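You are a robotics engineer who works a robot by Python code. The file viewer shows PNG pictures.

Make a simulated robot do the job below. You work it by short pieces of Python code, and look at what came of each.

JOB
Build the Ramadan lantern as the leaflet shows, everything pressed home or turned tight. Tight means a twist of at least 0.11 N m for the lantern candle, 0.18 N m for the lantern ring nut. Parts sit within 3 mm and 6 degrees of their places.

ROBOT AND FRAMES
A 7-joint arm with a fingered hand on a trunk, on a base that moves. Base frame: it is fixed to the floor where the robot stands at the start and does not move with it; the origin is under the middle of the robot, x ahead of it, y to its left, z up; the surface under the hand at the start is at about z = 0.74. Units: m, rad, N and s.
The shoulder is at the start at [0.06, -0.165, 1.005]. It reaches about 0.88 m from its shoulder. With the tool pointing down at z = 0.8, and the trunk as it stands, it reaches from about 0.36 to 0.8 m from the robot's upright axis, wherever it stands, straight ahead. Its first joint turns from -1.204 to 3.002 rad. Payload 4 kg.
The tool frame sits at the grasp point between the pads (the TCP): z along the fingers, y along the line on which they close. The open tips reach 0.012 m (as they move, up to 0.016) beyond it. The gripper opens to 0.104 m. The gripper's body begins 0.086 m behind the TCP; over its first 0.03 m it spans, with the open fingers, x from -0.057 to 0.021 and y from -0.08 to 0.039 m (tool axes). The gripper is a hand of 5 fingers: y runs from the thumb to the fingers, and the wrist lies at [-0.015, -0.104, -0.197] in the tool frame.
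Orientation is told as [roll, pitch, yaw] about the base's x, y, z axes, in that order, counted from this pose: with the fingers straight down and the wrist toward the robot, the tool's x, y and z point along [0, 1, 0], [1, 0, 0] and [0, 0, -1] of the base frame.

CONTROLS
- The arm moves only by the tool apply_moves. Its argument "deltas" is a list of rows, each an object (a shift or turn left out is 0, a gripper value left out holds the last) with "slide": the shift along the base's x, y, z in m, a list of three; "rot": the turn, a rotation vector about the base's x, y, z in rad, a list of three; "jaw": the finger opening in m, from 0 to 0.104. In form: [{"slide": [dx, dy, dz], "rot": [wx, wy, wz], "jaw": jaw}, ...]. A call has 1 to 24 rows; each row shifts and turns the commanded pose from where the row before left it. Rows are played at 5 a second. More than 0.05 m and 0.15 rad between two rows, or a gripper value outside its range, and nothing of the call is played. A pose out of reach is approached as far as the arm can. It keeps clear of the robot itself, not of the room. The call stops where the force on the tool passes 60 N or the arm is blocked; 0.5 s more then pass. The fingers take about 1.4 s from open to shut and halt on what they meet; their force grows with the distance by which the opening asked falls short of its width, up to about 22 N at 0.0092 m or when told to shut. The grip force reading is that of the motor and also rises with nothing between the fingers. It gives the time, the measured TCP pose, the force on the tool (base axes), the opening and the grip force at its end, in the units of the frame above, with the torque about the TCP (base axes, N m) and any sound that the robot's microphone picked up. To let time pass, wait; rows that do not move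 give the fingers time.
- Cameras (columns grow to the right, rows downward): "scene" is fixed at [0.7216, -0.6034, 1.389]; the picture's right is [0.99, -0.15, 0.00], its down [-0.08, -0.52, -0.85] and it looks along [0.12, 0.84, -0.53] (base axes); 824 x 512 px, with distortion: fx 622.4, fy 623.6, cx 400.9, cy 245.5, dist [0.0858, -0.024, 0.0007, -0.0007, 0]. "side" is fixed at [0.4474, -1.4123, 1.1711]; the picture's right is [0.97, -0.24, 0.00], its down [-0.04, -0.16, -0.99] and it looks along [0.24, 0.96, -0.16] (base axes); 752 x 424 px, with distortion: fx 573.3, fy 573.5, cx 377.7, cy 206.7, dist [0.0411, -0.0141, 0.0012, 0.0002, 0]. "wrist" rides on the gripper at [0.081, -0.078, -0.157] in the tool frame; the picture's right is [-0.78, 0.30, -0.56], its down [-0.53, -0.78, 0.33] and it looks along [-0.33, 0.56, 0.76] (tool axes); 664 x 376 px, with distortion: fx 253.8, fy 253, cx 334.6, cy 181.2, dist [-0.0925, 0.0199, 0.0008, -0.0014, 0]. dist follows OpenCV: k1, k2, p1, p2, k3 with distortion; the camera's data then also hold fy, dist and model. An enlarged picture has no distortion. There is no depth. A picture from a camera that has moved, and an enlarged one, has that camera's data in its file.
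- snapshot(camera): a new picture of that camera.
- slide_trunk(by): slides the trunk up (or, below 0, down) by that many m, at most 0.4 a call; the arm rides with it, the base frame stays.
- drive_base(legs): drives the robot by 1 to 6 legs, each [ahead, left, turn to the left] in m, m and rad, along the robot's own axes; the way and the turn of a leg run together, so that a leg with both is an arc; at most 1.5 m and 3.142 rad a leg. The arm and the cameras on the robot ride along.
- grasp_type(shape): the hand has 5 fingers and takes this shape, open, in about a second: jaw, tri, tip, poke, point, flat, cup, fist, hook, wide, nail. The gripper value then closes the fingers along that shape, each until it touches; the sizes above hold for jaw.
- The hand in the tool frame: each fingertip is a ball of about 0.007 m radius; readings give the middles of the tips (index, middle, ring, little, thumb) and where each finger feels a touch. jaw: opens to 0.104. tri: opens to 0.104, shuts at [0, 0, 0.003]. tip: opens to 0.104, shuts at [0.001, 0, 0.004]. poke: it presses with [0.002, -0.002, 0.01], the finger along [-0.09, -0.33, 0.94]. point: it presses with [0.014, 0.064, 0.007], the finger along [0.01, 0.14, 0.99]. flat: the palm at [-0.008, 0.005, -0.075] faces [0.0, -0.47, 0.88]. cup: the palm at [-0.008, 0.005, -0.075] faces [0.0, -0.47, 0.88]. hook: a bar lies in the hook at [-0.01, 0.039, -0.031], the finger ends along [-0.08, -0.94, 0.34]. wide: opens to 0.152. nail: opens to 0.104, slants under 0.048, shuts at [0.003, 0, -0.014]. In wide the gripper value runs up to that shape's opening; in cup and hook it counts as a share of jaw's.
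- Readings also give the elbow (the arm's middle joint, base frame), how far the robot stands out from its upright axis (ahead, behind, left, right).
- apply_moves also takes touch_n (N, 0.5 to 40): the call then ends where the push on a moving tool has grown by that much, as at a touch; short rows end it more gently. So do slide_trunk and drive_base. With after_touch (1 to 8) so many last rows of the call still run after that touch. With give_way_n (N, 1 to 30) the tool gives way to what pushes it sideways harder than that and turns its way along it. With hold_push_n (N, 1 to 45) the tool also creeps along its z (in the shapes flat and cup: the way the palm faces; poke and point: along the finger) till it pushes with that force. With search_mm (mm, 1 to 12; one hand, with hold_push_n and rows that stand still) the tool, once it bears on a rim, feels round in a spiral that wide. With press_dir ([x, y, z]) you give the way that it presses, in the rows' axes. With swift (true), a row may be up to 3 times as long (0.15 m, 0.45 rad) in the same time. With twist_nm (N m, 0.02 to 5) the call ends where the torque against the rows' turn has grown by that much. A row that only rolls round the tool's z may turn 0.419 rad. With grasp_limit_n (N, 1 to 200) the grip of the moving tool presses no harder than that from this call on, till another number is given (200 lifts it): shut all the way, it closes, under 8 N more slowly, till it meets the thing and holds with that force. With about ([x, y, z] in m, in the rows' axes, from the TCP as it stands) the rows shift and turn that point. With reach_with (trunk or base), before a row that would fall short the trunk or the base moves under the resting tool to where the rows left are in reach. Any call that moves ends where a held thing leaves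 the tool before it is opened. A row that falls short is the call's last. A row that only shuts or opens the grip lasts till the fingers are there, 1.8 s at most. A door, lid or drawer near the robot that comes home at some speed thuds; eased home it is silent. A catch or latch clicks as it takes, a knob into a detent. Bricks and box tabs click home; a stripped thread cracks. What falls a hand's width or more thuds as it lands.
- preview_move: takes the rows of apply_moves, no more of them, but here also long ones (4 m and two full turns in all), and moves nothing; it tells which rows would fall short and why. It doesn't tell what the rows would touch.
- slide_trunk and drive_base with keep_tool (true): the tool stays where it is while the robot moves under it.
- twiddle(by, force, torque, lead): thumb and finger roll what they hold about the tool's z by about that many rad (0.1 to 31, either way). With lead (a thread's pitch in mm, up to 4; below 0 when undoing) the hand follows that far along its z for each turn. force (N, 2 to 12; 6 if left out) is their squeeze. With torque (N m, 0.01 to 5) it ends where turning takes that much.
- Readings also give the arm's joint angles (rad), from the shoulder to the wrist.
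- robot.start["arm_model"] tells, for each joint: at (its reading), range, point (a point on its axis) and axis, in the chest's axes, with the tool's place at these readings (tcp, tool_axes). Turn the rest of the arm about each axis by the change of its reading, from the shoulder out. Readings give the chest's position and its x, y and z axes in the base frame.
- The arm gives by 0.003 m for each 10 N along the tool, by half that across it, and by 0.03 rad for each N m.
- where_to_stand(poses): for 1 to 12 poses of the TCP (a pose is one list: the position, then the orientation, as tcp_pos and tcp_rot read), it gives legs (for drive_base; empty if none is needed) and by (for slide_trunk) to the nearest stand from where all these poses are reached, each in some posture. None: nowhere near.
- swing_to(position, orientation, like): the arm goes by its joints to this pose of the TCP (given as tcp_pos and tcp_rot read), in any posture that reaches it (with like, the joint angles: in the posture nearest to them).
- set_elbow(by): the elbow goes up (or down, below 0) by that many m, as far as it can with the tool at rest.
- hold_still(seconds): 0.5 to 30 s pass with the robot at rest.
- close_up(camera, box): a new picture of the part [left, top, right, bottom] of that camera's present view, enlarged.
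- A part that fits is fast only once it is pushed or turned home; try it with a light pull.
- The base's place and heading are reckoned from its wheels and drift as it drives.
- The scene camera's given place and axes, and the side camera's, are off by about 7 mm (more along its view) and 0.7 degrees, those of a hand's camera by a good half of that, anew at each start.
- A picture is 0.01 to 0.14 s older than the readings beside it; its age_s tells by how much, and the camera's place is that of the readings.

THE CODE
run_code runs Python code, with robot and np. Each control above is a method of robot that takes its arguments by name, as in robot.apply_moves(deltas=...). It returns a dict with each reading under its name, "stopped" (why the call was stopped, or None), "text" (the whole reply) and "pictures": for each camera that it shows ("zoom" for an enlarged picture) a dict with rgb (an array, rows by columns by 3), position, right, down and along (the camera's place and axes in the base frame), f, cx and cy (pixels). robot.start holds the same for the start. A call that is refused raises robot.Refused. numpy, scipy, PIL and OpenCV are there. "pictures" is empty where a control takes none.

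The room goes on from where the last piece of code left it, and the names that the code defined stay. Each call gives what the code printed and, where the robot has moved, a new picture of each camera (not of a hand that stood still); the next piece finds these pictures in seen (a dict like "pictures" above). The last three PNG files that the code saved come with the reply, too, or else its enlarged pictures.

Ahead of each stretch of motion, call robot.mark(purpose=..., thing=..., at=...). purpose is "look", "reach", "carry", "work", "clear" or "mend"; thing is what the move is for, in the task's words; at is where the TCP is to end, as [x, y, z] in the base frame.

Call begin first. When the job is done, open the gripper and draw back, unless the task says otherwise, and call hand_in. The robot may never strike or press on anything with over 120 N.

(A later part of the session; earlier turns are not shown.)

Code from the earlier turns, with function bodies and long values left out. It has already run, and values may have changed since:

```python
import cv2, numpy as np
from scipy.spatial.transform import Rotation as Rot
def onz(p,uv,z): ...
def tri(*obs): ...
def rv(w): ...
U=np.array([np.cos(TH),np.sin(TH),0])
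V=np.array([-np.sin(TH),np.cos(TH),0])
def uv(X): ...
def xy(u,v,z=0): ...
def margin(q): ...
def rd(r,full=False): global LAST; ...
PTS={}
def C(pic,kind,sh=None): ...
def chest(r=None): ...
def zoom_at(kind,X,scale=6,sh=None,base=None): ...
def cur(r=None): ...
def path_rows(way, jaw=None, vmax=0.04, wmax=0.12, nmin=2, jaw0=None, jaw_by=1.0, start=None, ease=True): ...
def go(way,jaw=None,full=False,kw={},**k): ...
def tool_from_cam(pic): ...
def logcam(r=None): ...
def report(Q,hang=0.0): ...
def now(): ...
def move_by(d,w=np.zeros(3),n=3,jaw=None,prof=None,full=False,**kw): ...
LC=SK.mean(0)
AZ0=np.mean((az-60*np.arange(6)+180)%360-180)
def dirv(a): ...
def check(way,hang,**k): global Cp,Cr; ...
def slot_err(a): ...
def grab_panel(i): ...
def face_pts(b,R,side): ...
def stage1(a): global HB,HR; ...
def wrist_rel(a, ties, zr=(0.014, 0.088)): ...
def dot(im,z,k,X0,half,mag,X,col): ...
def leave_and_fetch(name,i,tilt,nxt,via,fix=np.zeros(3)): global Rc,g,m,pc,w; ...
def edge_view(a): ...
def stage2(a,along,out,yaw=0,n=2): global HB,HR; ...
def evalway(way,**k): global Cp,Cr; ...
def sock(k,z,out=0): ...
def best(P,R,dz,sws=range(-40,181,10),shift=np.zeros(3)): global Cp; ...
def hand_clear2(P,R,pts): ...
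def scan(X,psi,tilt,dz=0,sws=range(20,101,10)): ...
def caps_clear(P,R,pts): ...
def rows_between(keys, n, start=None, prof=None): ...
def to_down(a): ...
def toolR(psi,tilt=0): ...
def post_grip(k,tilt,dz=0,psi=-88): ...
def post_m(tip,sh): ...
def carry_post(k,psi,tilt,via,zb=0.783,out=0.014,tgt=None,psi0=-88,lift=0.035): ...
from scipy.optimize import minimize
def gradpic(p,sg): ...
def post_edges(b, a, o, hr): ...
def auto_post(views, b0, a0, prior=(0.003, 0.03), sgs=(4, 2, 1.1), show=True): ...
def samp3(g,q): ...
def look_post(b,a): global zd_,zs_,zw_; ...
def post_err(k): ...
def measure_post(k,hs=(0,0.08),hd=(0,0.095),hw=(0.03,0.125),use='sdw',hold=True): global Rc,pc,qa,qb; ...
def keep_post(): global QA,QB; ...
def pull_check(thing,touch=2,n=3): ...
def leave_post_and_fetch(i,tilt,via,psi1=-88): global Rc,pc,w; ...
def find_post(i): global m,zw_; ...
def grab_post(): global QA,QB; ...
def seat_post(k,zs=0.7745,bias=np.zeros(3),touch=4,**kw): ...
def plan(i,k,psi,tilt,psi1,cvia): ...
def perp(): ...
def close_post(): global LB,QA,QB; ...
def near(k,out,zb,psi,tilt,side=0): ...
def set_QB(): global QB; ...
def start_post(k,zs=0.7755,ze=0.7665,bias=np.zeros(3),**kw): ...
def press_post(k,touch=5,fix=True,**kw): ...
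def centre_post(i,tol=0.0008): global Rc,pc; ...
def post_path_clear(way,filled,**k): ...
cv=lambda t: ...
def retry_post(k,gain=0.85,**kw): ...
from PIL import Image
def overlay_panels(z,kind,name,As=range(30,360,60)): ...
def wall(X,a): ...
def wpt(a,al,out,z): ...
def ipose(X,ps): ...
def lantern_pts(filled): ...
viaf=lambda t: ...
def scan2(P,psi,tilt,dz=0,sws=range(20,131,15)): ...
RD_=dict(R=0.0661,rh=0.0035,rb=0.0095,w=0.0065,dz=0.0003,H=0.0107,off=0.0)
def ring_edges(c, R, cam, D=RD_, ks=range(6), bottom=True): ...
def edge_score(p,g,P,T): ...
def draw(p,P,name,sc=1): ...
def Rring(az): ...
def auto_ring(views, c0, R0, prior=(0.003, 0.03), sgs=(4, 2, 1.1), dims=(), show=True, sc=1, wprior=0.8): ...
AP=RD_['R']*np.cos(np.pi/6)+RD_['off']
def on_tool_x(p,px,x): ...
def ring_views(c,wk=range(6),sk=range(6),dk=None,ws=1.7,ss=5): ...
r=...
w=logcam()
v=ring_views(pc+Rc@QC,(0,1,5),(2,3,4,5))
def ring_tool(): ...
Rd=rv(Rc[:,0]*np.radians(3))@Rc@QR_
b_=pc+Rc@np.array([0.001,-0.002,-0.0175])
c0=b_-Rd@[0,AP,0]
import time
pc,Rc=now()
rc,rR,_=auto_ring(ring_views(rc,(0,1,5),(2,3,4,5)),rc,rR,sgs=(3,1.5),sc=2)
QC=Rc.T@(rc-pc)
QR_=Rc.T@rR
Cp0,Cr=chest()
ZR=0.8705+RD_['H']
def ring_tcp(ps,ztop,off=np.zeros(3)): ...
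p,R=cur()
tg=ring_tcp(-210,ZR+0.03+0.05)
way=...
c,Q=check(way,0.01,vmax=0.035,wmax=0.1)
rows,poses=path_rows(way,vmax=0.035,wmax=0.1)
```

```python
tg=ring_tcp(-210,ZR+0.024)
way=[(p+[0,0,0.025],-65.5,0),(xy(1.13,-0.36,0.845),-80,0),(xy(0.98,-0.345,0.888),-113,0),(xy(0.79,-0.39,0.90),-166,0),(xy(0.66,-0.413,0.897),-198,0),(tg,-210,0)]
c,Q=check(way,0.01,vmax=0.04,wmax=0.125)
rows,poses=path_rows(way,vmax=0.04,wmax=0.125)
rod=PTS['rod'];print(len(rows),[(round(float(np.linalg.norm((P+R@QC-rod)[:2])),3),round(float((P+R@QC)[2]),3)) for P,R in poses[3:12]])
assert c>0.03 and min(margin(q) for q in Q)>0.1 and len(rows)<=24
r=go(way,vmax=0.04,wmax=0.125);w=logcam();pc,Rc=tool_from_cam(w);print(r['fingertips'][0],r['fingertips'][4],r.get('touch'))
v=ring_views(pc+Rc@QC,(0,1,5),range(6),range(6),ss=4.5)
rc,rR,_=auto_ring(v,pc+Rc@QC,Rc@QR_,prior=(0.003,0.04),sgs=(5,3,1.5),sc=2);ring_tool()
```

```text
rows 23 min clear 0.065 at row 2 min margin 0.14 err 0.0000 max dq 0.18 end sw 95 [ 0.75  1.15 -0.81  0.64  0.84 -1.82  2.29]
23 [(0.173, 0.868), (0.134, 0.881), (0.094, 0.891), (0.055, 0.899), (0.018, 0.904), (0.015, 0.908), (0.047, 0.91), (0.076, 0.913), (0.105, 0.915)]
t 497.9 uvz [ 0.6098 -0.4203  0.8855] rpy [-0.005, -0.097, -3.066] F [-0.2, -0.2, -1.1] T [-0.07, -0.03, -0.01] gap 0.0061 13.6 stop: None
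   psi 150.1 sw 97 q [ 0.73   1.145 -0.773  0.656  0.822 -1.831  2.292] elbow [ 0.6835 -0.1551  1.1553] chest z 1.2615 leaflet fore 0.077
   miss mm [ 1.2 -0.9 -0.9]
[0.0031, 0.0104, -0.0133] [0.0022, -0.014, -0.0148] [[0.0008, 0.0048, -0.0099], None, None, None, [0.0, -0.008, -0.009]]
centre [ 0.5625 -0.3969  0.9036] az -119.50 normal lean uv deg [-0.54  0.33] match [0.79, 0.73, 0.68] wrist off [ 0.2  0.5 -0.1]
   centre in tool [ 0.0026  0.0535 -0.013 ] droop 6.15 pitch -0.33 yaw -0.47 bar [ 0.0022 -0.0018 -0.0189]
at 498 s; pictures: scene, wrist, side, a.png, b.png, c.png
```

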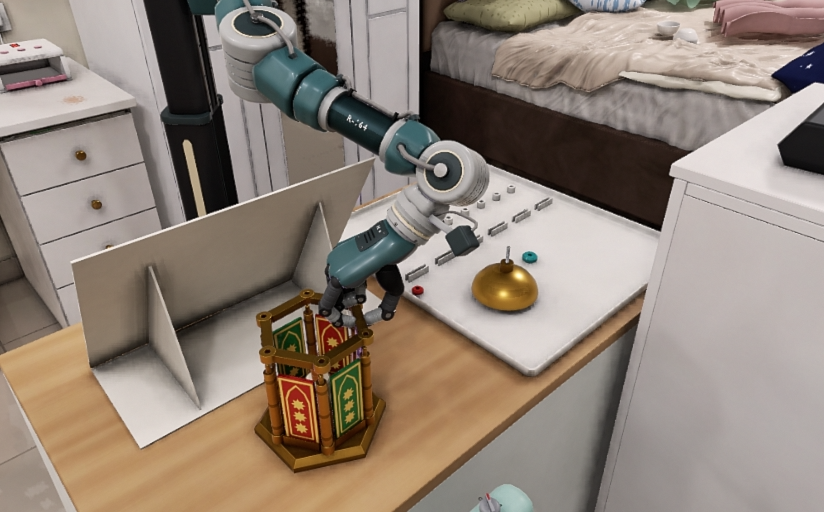

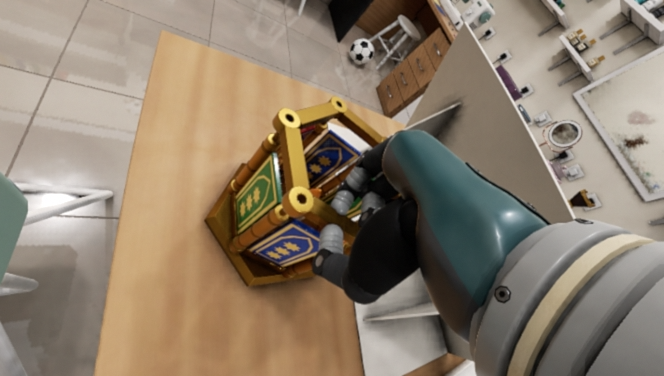

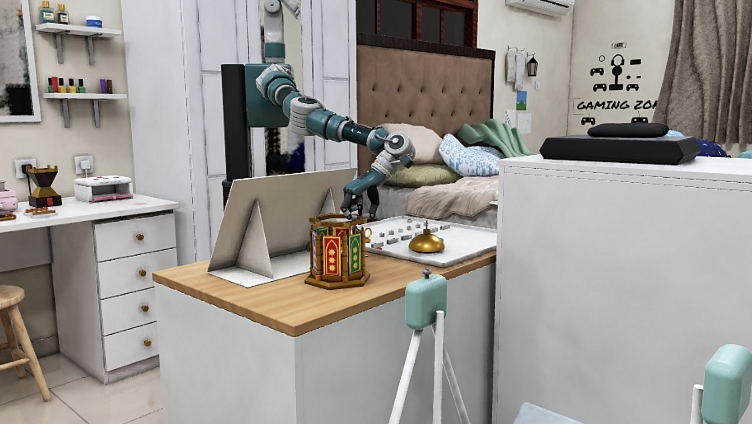

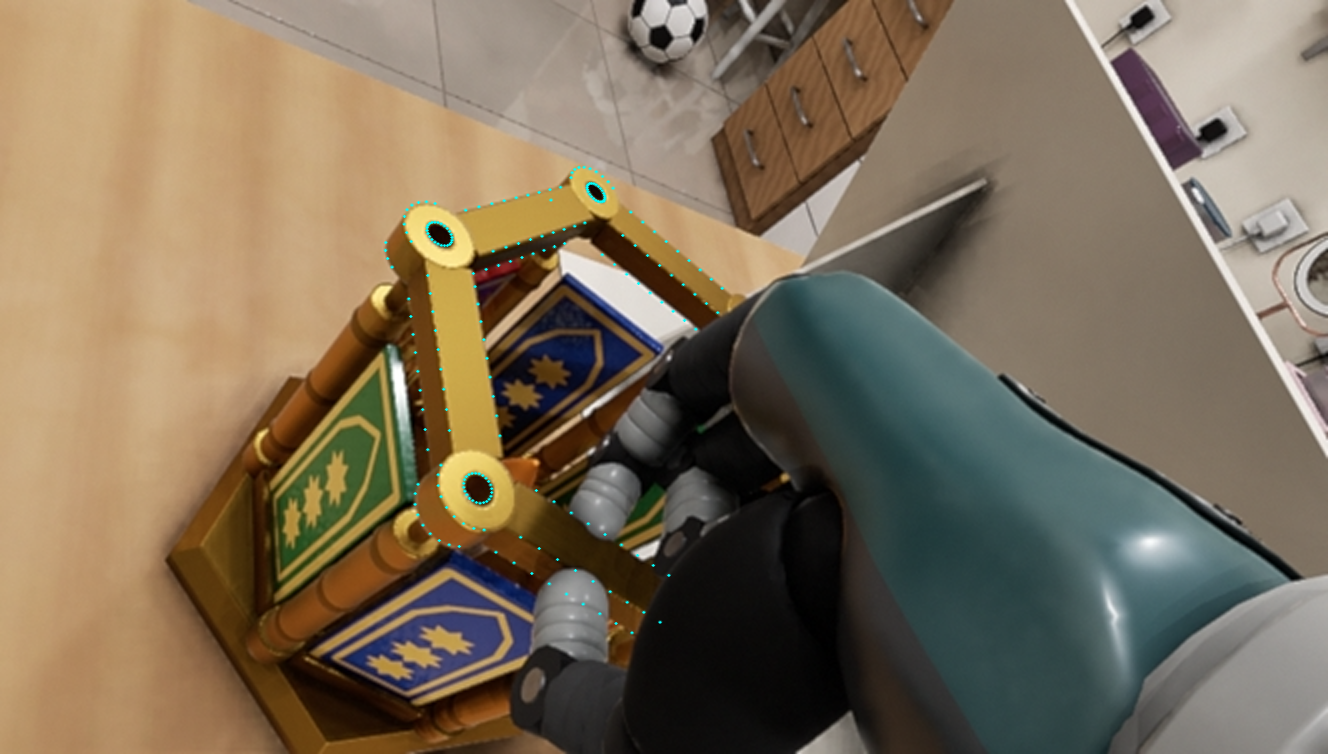

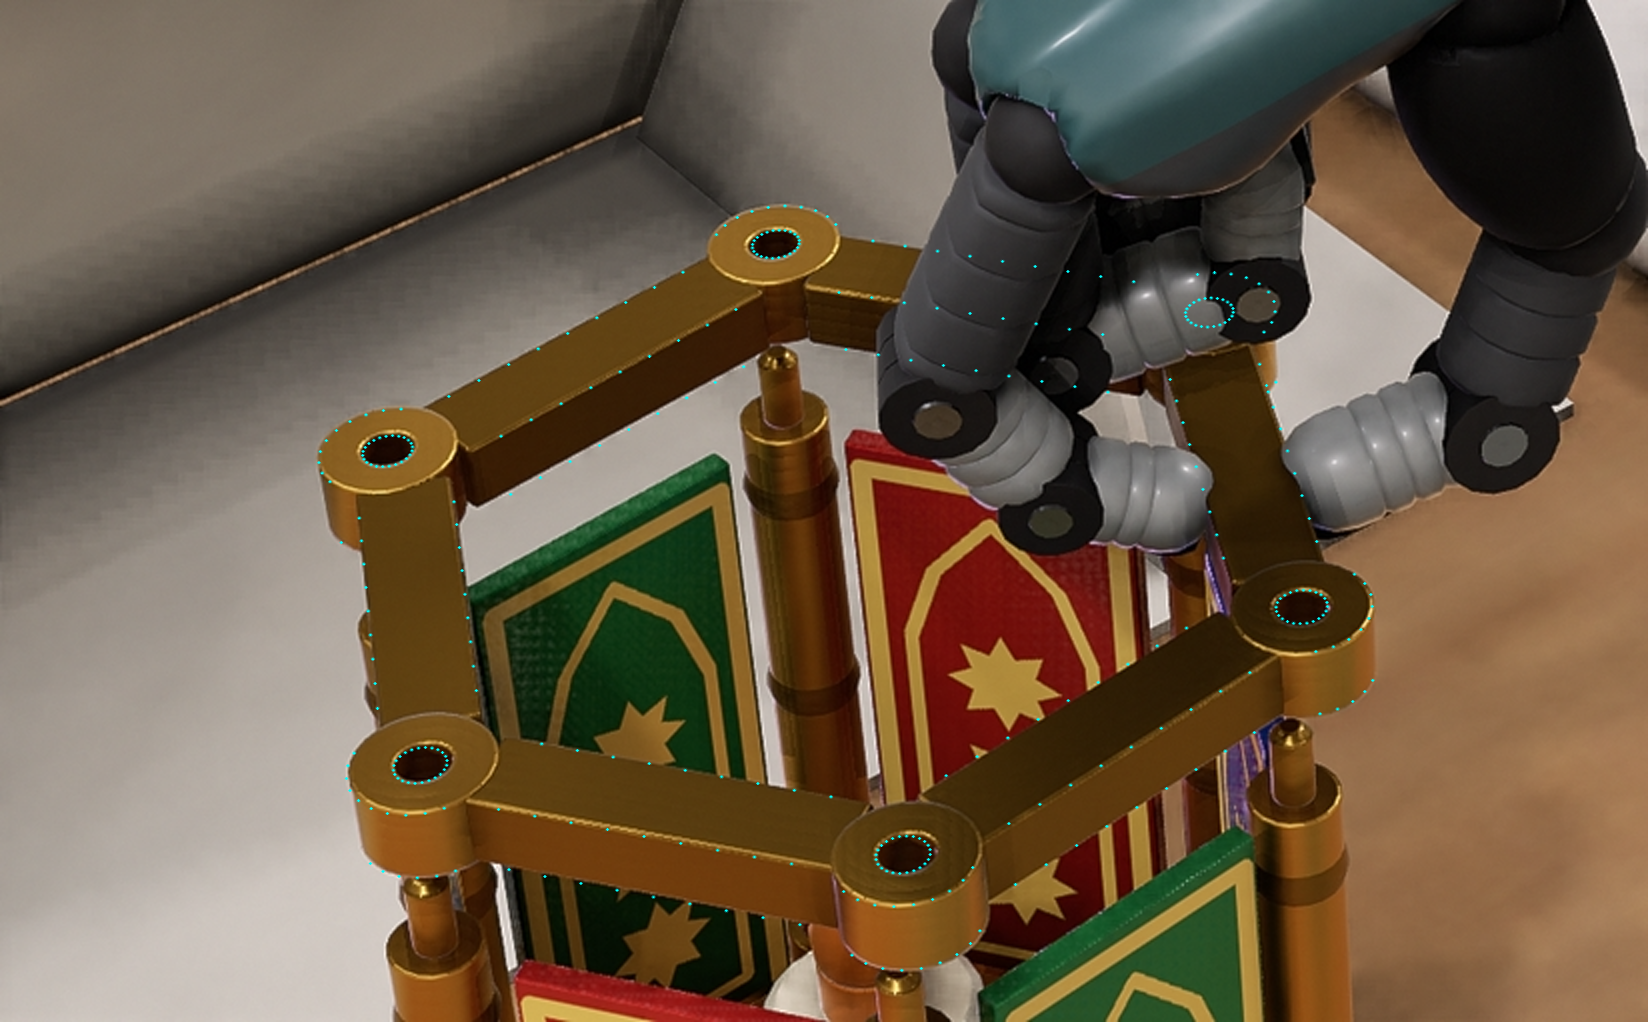

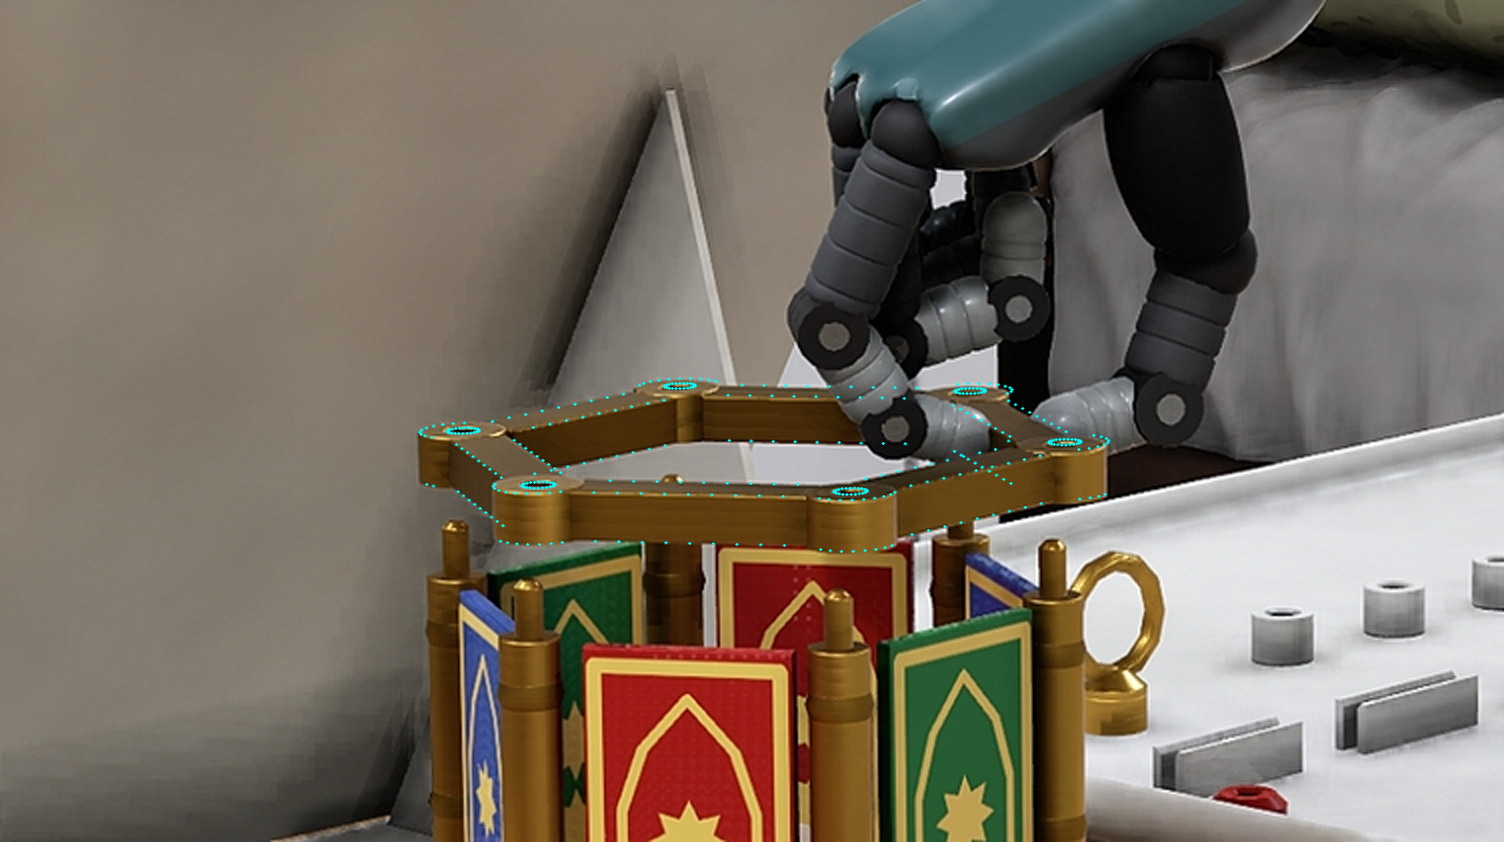

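```python
S8,D8=v[1][0],v[2][0]
ps_={1:(779,353),3:(424,886),4:(899,980),5:(1291,728)};pd_={1:(673,475),2:(455,522),3:(527,582),4:(838,592),5:(1052,541)}
E=[]
for k in ps_:
    X,e=tri((S8,np.array(ps_[k])/2-0.25),(D8,np.array(pd_[k])/2-0.25));print(k,uv(X),e,(uv(X-sock(k,0.882))*1e3).round(1),'scene only',(uv(onz(S8,np.array(ps_[k])/2-0.25,0.882)-sock(k,0.882))*1e3).round(1));E.append(X)
print('socket centre',uv(np.mean([sock(k,0) for k in range(6)],axis=0)),uv(LC),AZ0,[round(float(np.degrees(np.arctan2((sock(k,0)-LC)@V,(sock(k,0)-LC)@U))),2) for k in range(6)])
def pin_edges(c,az,cam,ks,zt=0.882):
    P=[];T=[]
    for k in ks:
        b=c+dirv(az+60*k)*RD_['R'];d=(cam-b)*[1,1,0];d/=np.linalg.norm(d);s_=np.cross([0,0,1.],d)
        for sg in(-1,1):
            for z in np.linspace(0.002,0.009,5): P.append(b+s_*sg*0.003+[0,0,z]);T.append([0,0,1.])
            for z in np.linspace(-0.008,-0.001,5): P.append(b+s_*sg*0.0065+[0,0,z]);T.append([0,0,1.])
        for a in np.radians(np.r_[np.arange(-135,136,15)]):
            P.append(b+(d*np.cos(a)+s_*np.sin(a))*0.0063);T.append(-d*np.sin(a)+s_*np.cos(a))
    return np.array(P),np.array(T)
def fit_pins(views,c0,az0):
    x=np.zeros(4)
    for sg in(2.5,1.2):
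        G=[gradpic(p,sg) for p,_ in views]
        f=lambda x:-sum(edge_score(p,g,*pin_edges(c0+x[:3]*1e-3,az0+x[3],p['position'],ks)).sum() for (p,ks),g in zip(views,G))
        x=minimize(f,x,method='L-BFGS-B',options=dict(eps=0.03,maxiter=40)).x
    for n,(p,ks) in zip('bc',views): draw(p,pin_edges(c0+x[:3]*1e-3,az0+x[3],p['position'],ks)[0],n+'.png',2)
    return c0+x[:3]*1e-3,az0+x[3]
PC,PAZ=fit_pins([(S8,(1,3,4,5)),(D8,(2,3,4,5))],np.r_[LC[:2],0.8705],0.3);print(uv(PC),PAZ)
```

```text
1 [ 0.5946 -0.3374  0.8831] [0.0001, 0.0001] [-0.7 -0.8  1.1] scene only [0.2 0.3 0. ]
3 [ 0.4946 -0.3958  0.8824] [0.0003, 0.0003] [-1.8 -1.6  0.4] scene only [-1.5 -1.6  0. ]
4 [ 0.5281 -0.4528  0.8824] [0.0003, 0.0003] [-1.6 -1.5  0.4] scene only [-1.2 -1.4  0. ]
5 [ 0.5948 -0.4516  0.8826] [0.0002, 0.0002] [-1.2 -0.7  0.6] scene only [-0.7 -0.4  0. ]
socket centre [ 0.5626 -0.3938  0.    ] [ 0.5626 -0.3938  0.7707] 0.2850142378438865 [0.41, 60.29, 120.12, -179.66, -119.79, -59.65]
[ 0.5622 -0.3936  0.8706] -0.122786584005668
at 498 s; pictures: b.png, c.png
```

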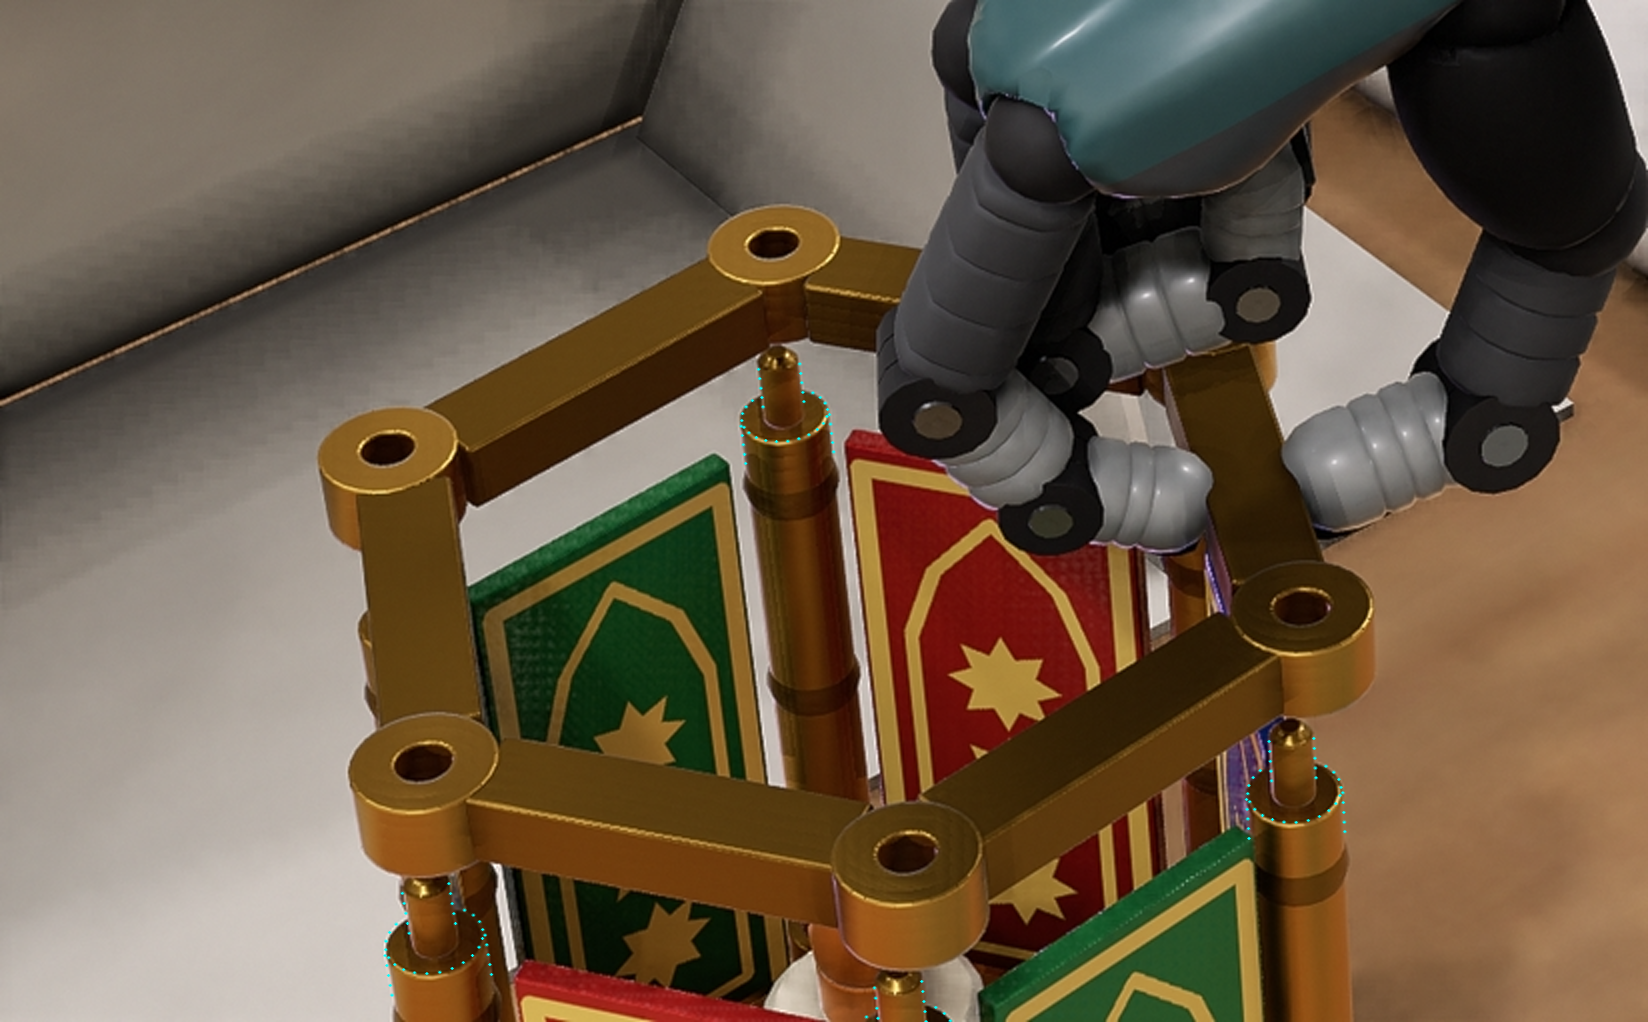

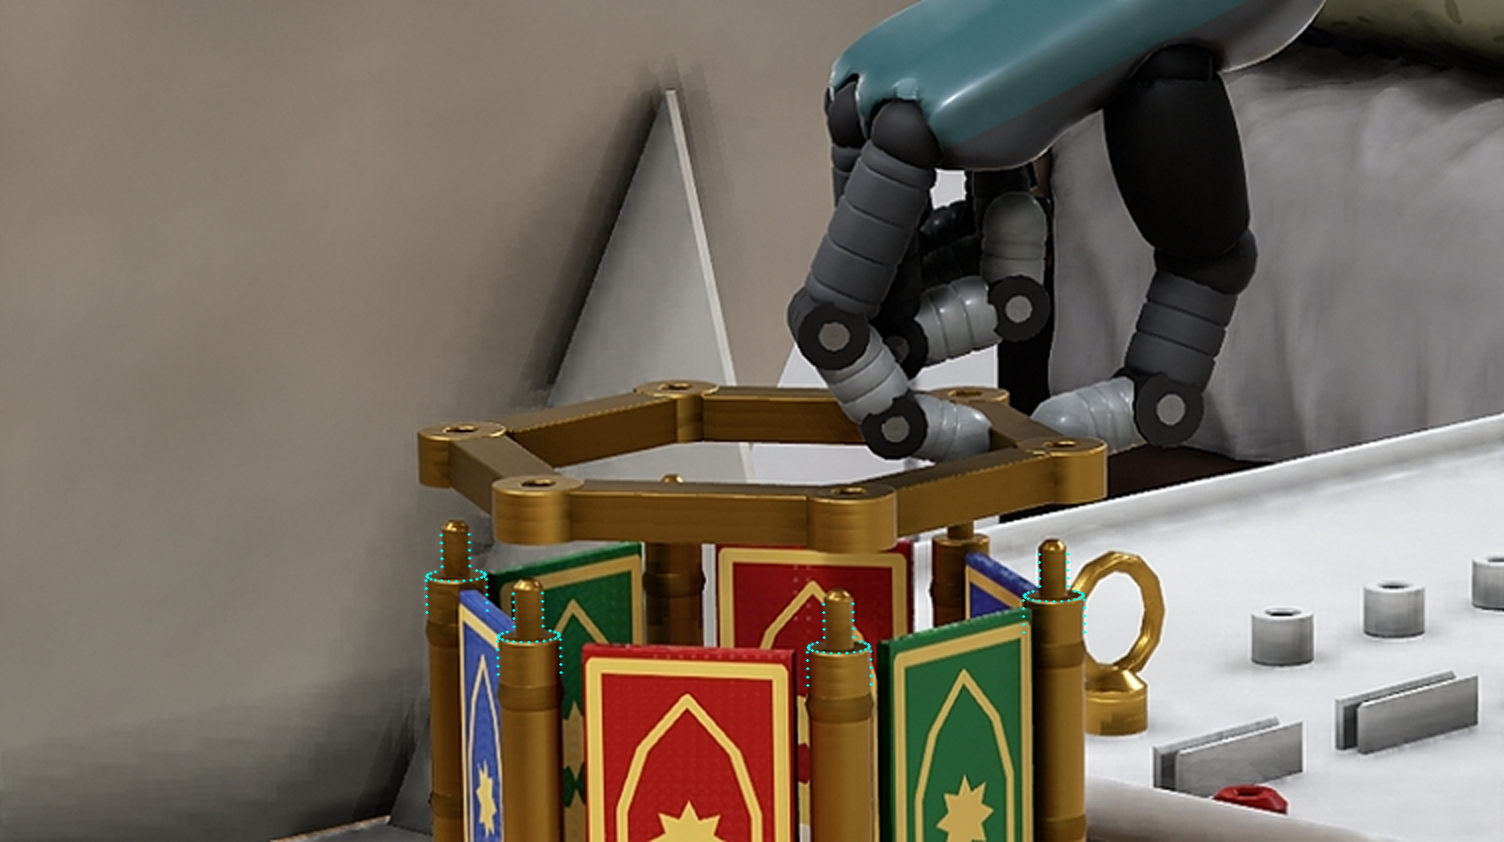

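```python
PC=xy(0.5620,-0.3939,0.8705);PAZ=0.05
def ring_err():
    e=uv(rc-PC)*1e3;az=(np.degrees(np.arctan2(rR[:,0]@V,rR[:,0]@U))-PAZ+30)%60-30
    H=[rc+rR@[RD_['R']*np.cos(k*np.pi/3),RD_['R']*np.sin(k*np.pi/3),-RD_['H']] for k in range(6)];o={}
    for h in H:
        k=int(np.round(np.degrees(np.arctan2((h-PC)@V,(h-PC)@U))/60))%6;o[k]=(uv(h-PC-dirv(PAZ+60*k)*RD_['R'])*1e3).round(1)
    print('ring off',e[:2].round(1),'az %.2f'%az);print({k:o[k].tolist() for k in sorted(o)})
def measure_ring(hold=True,sc=1,sgs=(4,2,1.2)):
    global pc,Rc,rc,rR,QC,QR_,v
    pc,Rc=now();c0,R0=(pc+Rc@QC,Rc@QR_) if hold else (rc,rR)
    v=[(C(zoom_at('scene',c0-[0,0,0.008],4.5),'scene'),0,range(6),True),(C(zoom_at('side',c0,6),'side'),0,range(6),True)]
    rc,rR,_=auto_ring(v,c0,R0,prior=(0.003,0.04),sgs=sgs,sc=sc);ring_tool();ring_err();QC=Rc.T@(rc-pc);QR_=Rc.T@rR
def ring_fix(zb):
    Rt=Rring(-120+PAZ);wv=Rot.from_matrix(Rt@rR.T).as_rotvec();c=np.r_[PC[:2],zb+RD_['H']]
    return c+rv(wv)@(pc-rc)-pc,wv
QC=Rc.T@(rc-pc);QR_=Rc.T@rR;measure_ring()
d,wv=ring_fix(0.8855);print(uv(d),np.degrees(wv))
move_by(d,wv,n=3,touch_n=2.5);logcam();measure_ring(sc=2)
```

```text
centre [ 0.5627 -0.3964  0.9032] az -119.30 normal lean uv deg [-0.22  0.15] match [0.72, 0.7] wrist off [-0. -0. -0.]
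   centre in tool [ 0.0022  0.0535 -0.0126] droop 5.78 pitch -0.33 yaw -0.66 bar [ 0.0015 -0.0019 -0.0182]
ring off [ 0.7 -2.5] az 0.65
{0: [0.7, -2.1, 22.3], 1: [0.4, -2.4, 22.1], 2: [0.4, -2.8, 21.8], 3: [0.7, -3.0, 21.8], 4: [1.1, -2.8, 22.1], 5: [1.1, -2.3, 22.4]}
[-0.0009  0.0023 -0.0073] [-0.005   0.2674 -0.3631]
t 498.8 uvz [ 0.6082 -0.4173  0.8771] rpy [-0.007, -0.096, -3.074] F [0.1, -0.4, -0.3] T [0.0, -0.04, -0.04] gap 0.0061 14.1 stop: None
centre [ 0.5605 -0.3937  0.8947] az -119.97 normal lean uv deg [-0.61  0.27] match [0.71, 0.68] wrist off [-0. -0. -0.]
   centre in tool [ 0.002   0.0548 -0.0115] droop 6.25 pitch -0.23 yaw -0.42 bar [ 0.0016 -0.0005 -0.0176]
ring off [-1.5  0.2] az -0.02
{0: [-1.4, -0.2, 14.3], 1: [-1.1, -0.0, 13.6], 2: [-1.1, 0.3, 12.9], 3: [-1.4, 0.5, 12.9], 4: [-1.7, 0.3, 13.5], 5: [-1.7, -0.0, 14.2]}
at 499 s; pictures: scene, wrist, side, a.png, b.png
```

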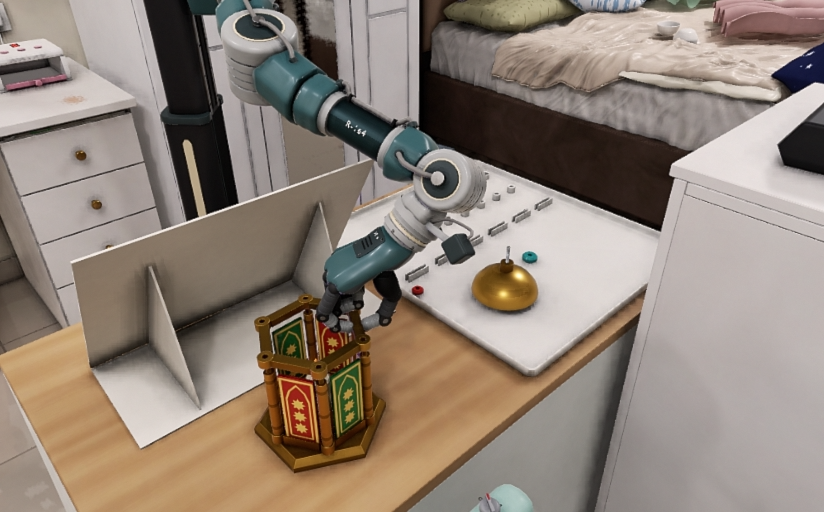

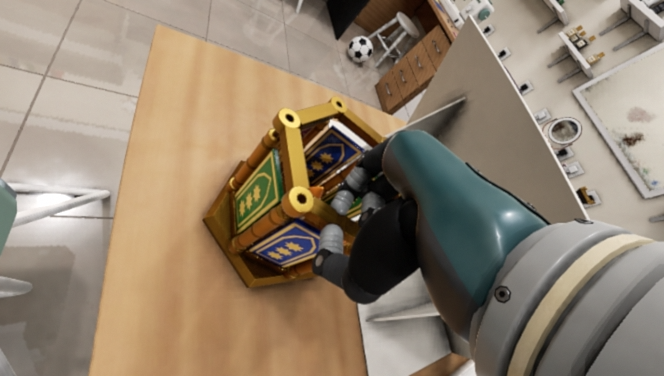

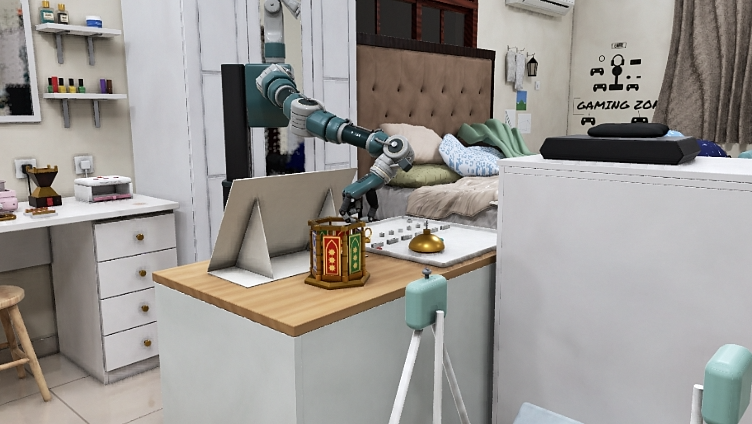

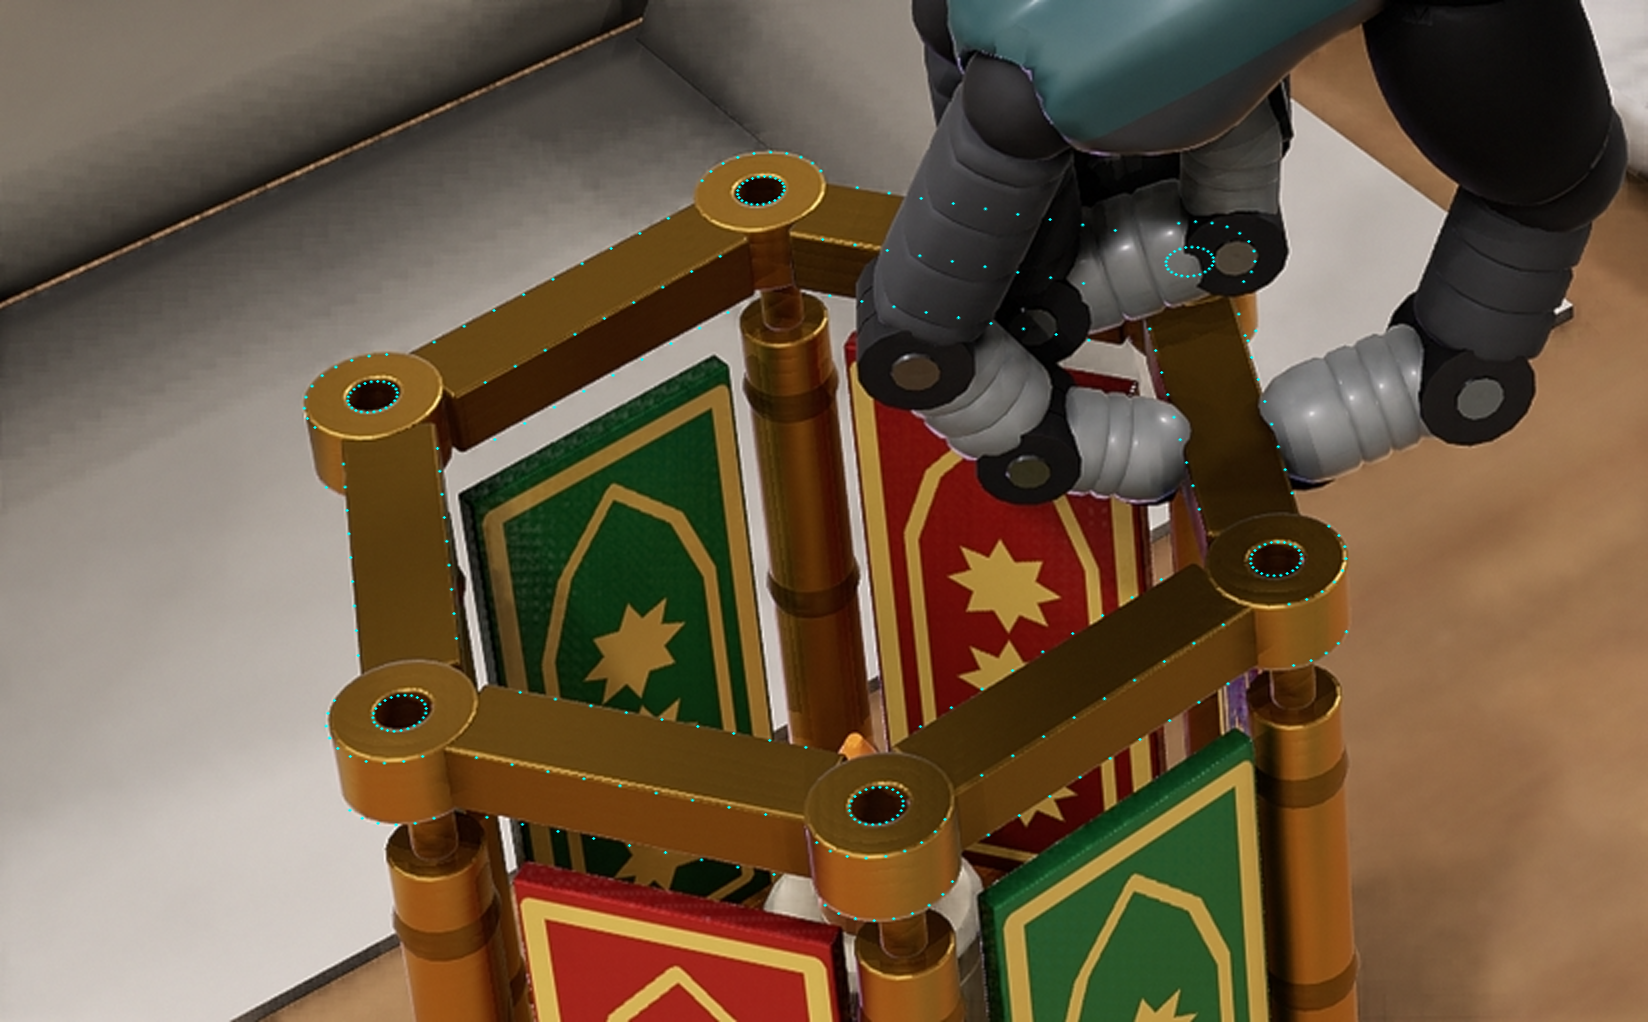

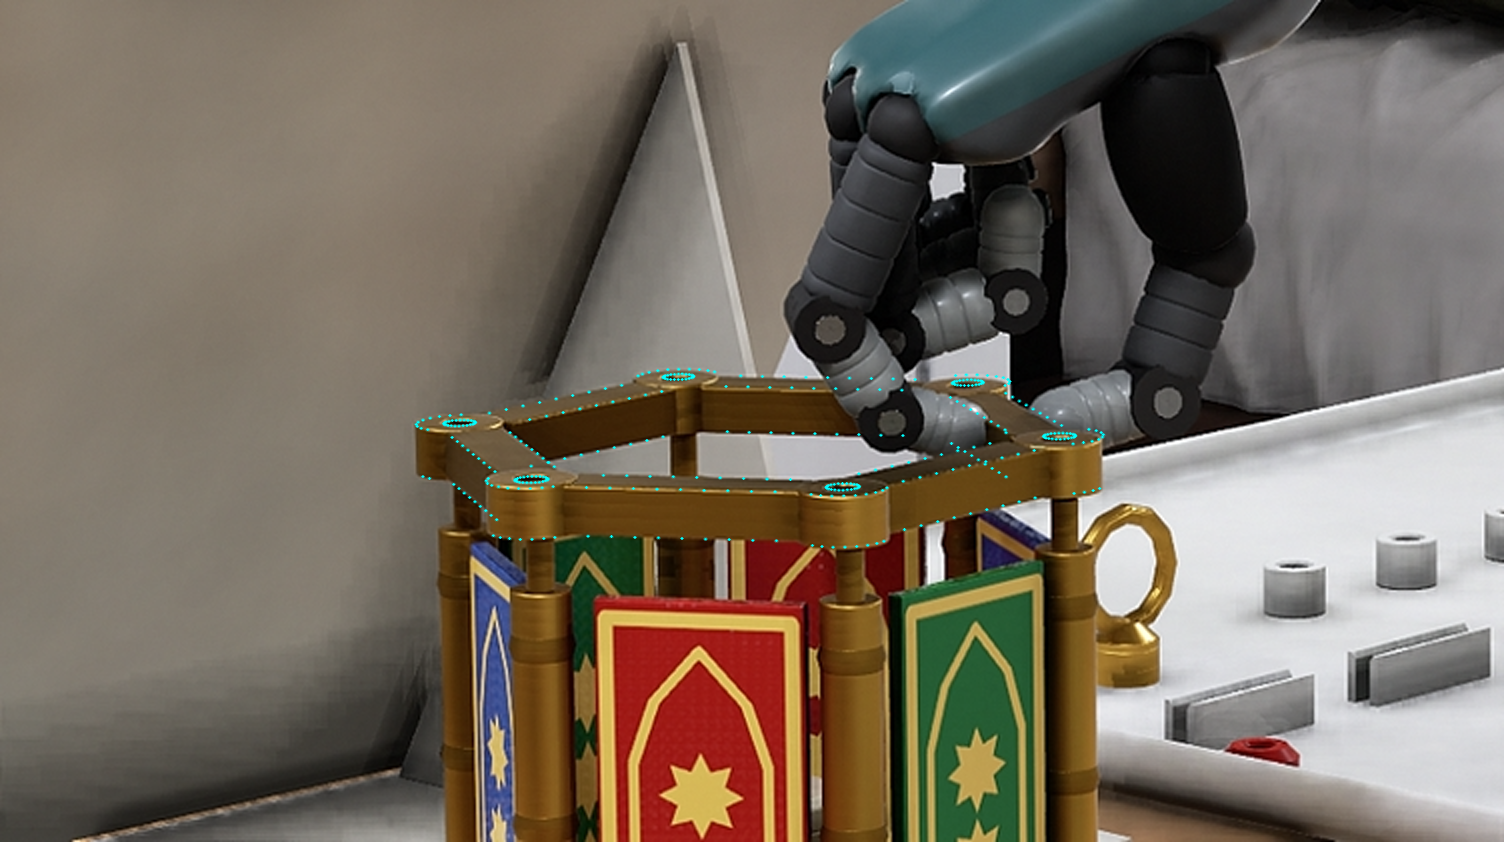

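```python
d,wv=ring_fix(rc[2]-RD_['H']);d=d*[1,1,1];print(uv(d),np.degrees(wv))
rows=[{'slide':(d*0.9).tolist(),'rot':(wv*0.7).tolist()},{}]+[{'slide':[0,0,-0.0018]}]*4
r=rd(robot.apply_moves(deltas=rows,touch_n=2.5));print([l for l in r['text'].split('\n') if 'heard' in l],r.get('touch'));logcam();measure_ring(sc=2)
```

```text
[ 0.0014  0.0001 -0.0006] [-0.1218  0.6519  0.3083]
t 500.3 uvz [ 0.6089 -0.4185  0.87  ] rpy [-0.004, -0.107, -3.077] F [0.0, 0.0, -0.2] T [0.0, -0.07, 0.05] gap 0.0062 14.4 stop: None
[] [[0.0013, 0.0047, -0.0095], None, None, None, [0.0007, -0.0084, -0.0097]]
centre [ 0.5619 -0.3937  0.8875] az -119.96 normal lean uv deg [ 0.89 -0.2 ] match [0.71, 0.69] wrist off [-0. -0. -0.]
   centre in tool [ 0.0023  0.0553 -0.0127] droop 5.35 pitch -0.41 yaw -0.41 bar [ 0.0019 -0.0001 -0.0179]
ring off [-0.1  0.2] az -0.01
{0: [-0.3, -0.1, 5.4], 1: [0.0, 0.1, 6.1], 2: [0.0, 0.4, 7.1], 3: [-0.3, 0.6, 7.4], 4: [-0.6, 0.4, 6.7], 5: [-0.6, 0.1, 5.7]}
at 500 s; pictures: scene, wrist, side, a.png, b.png
```

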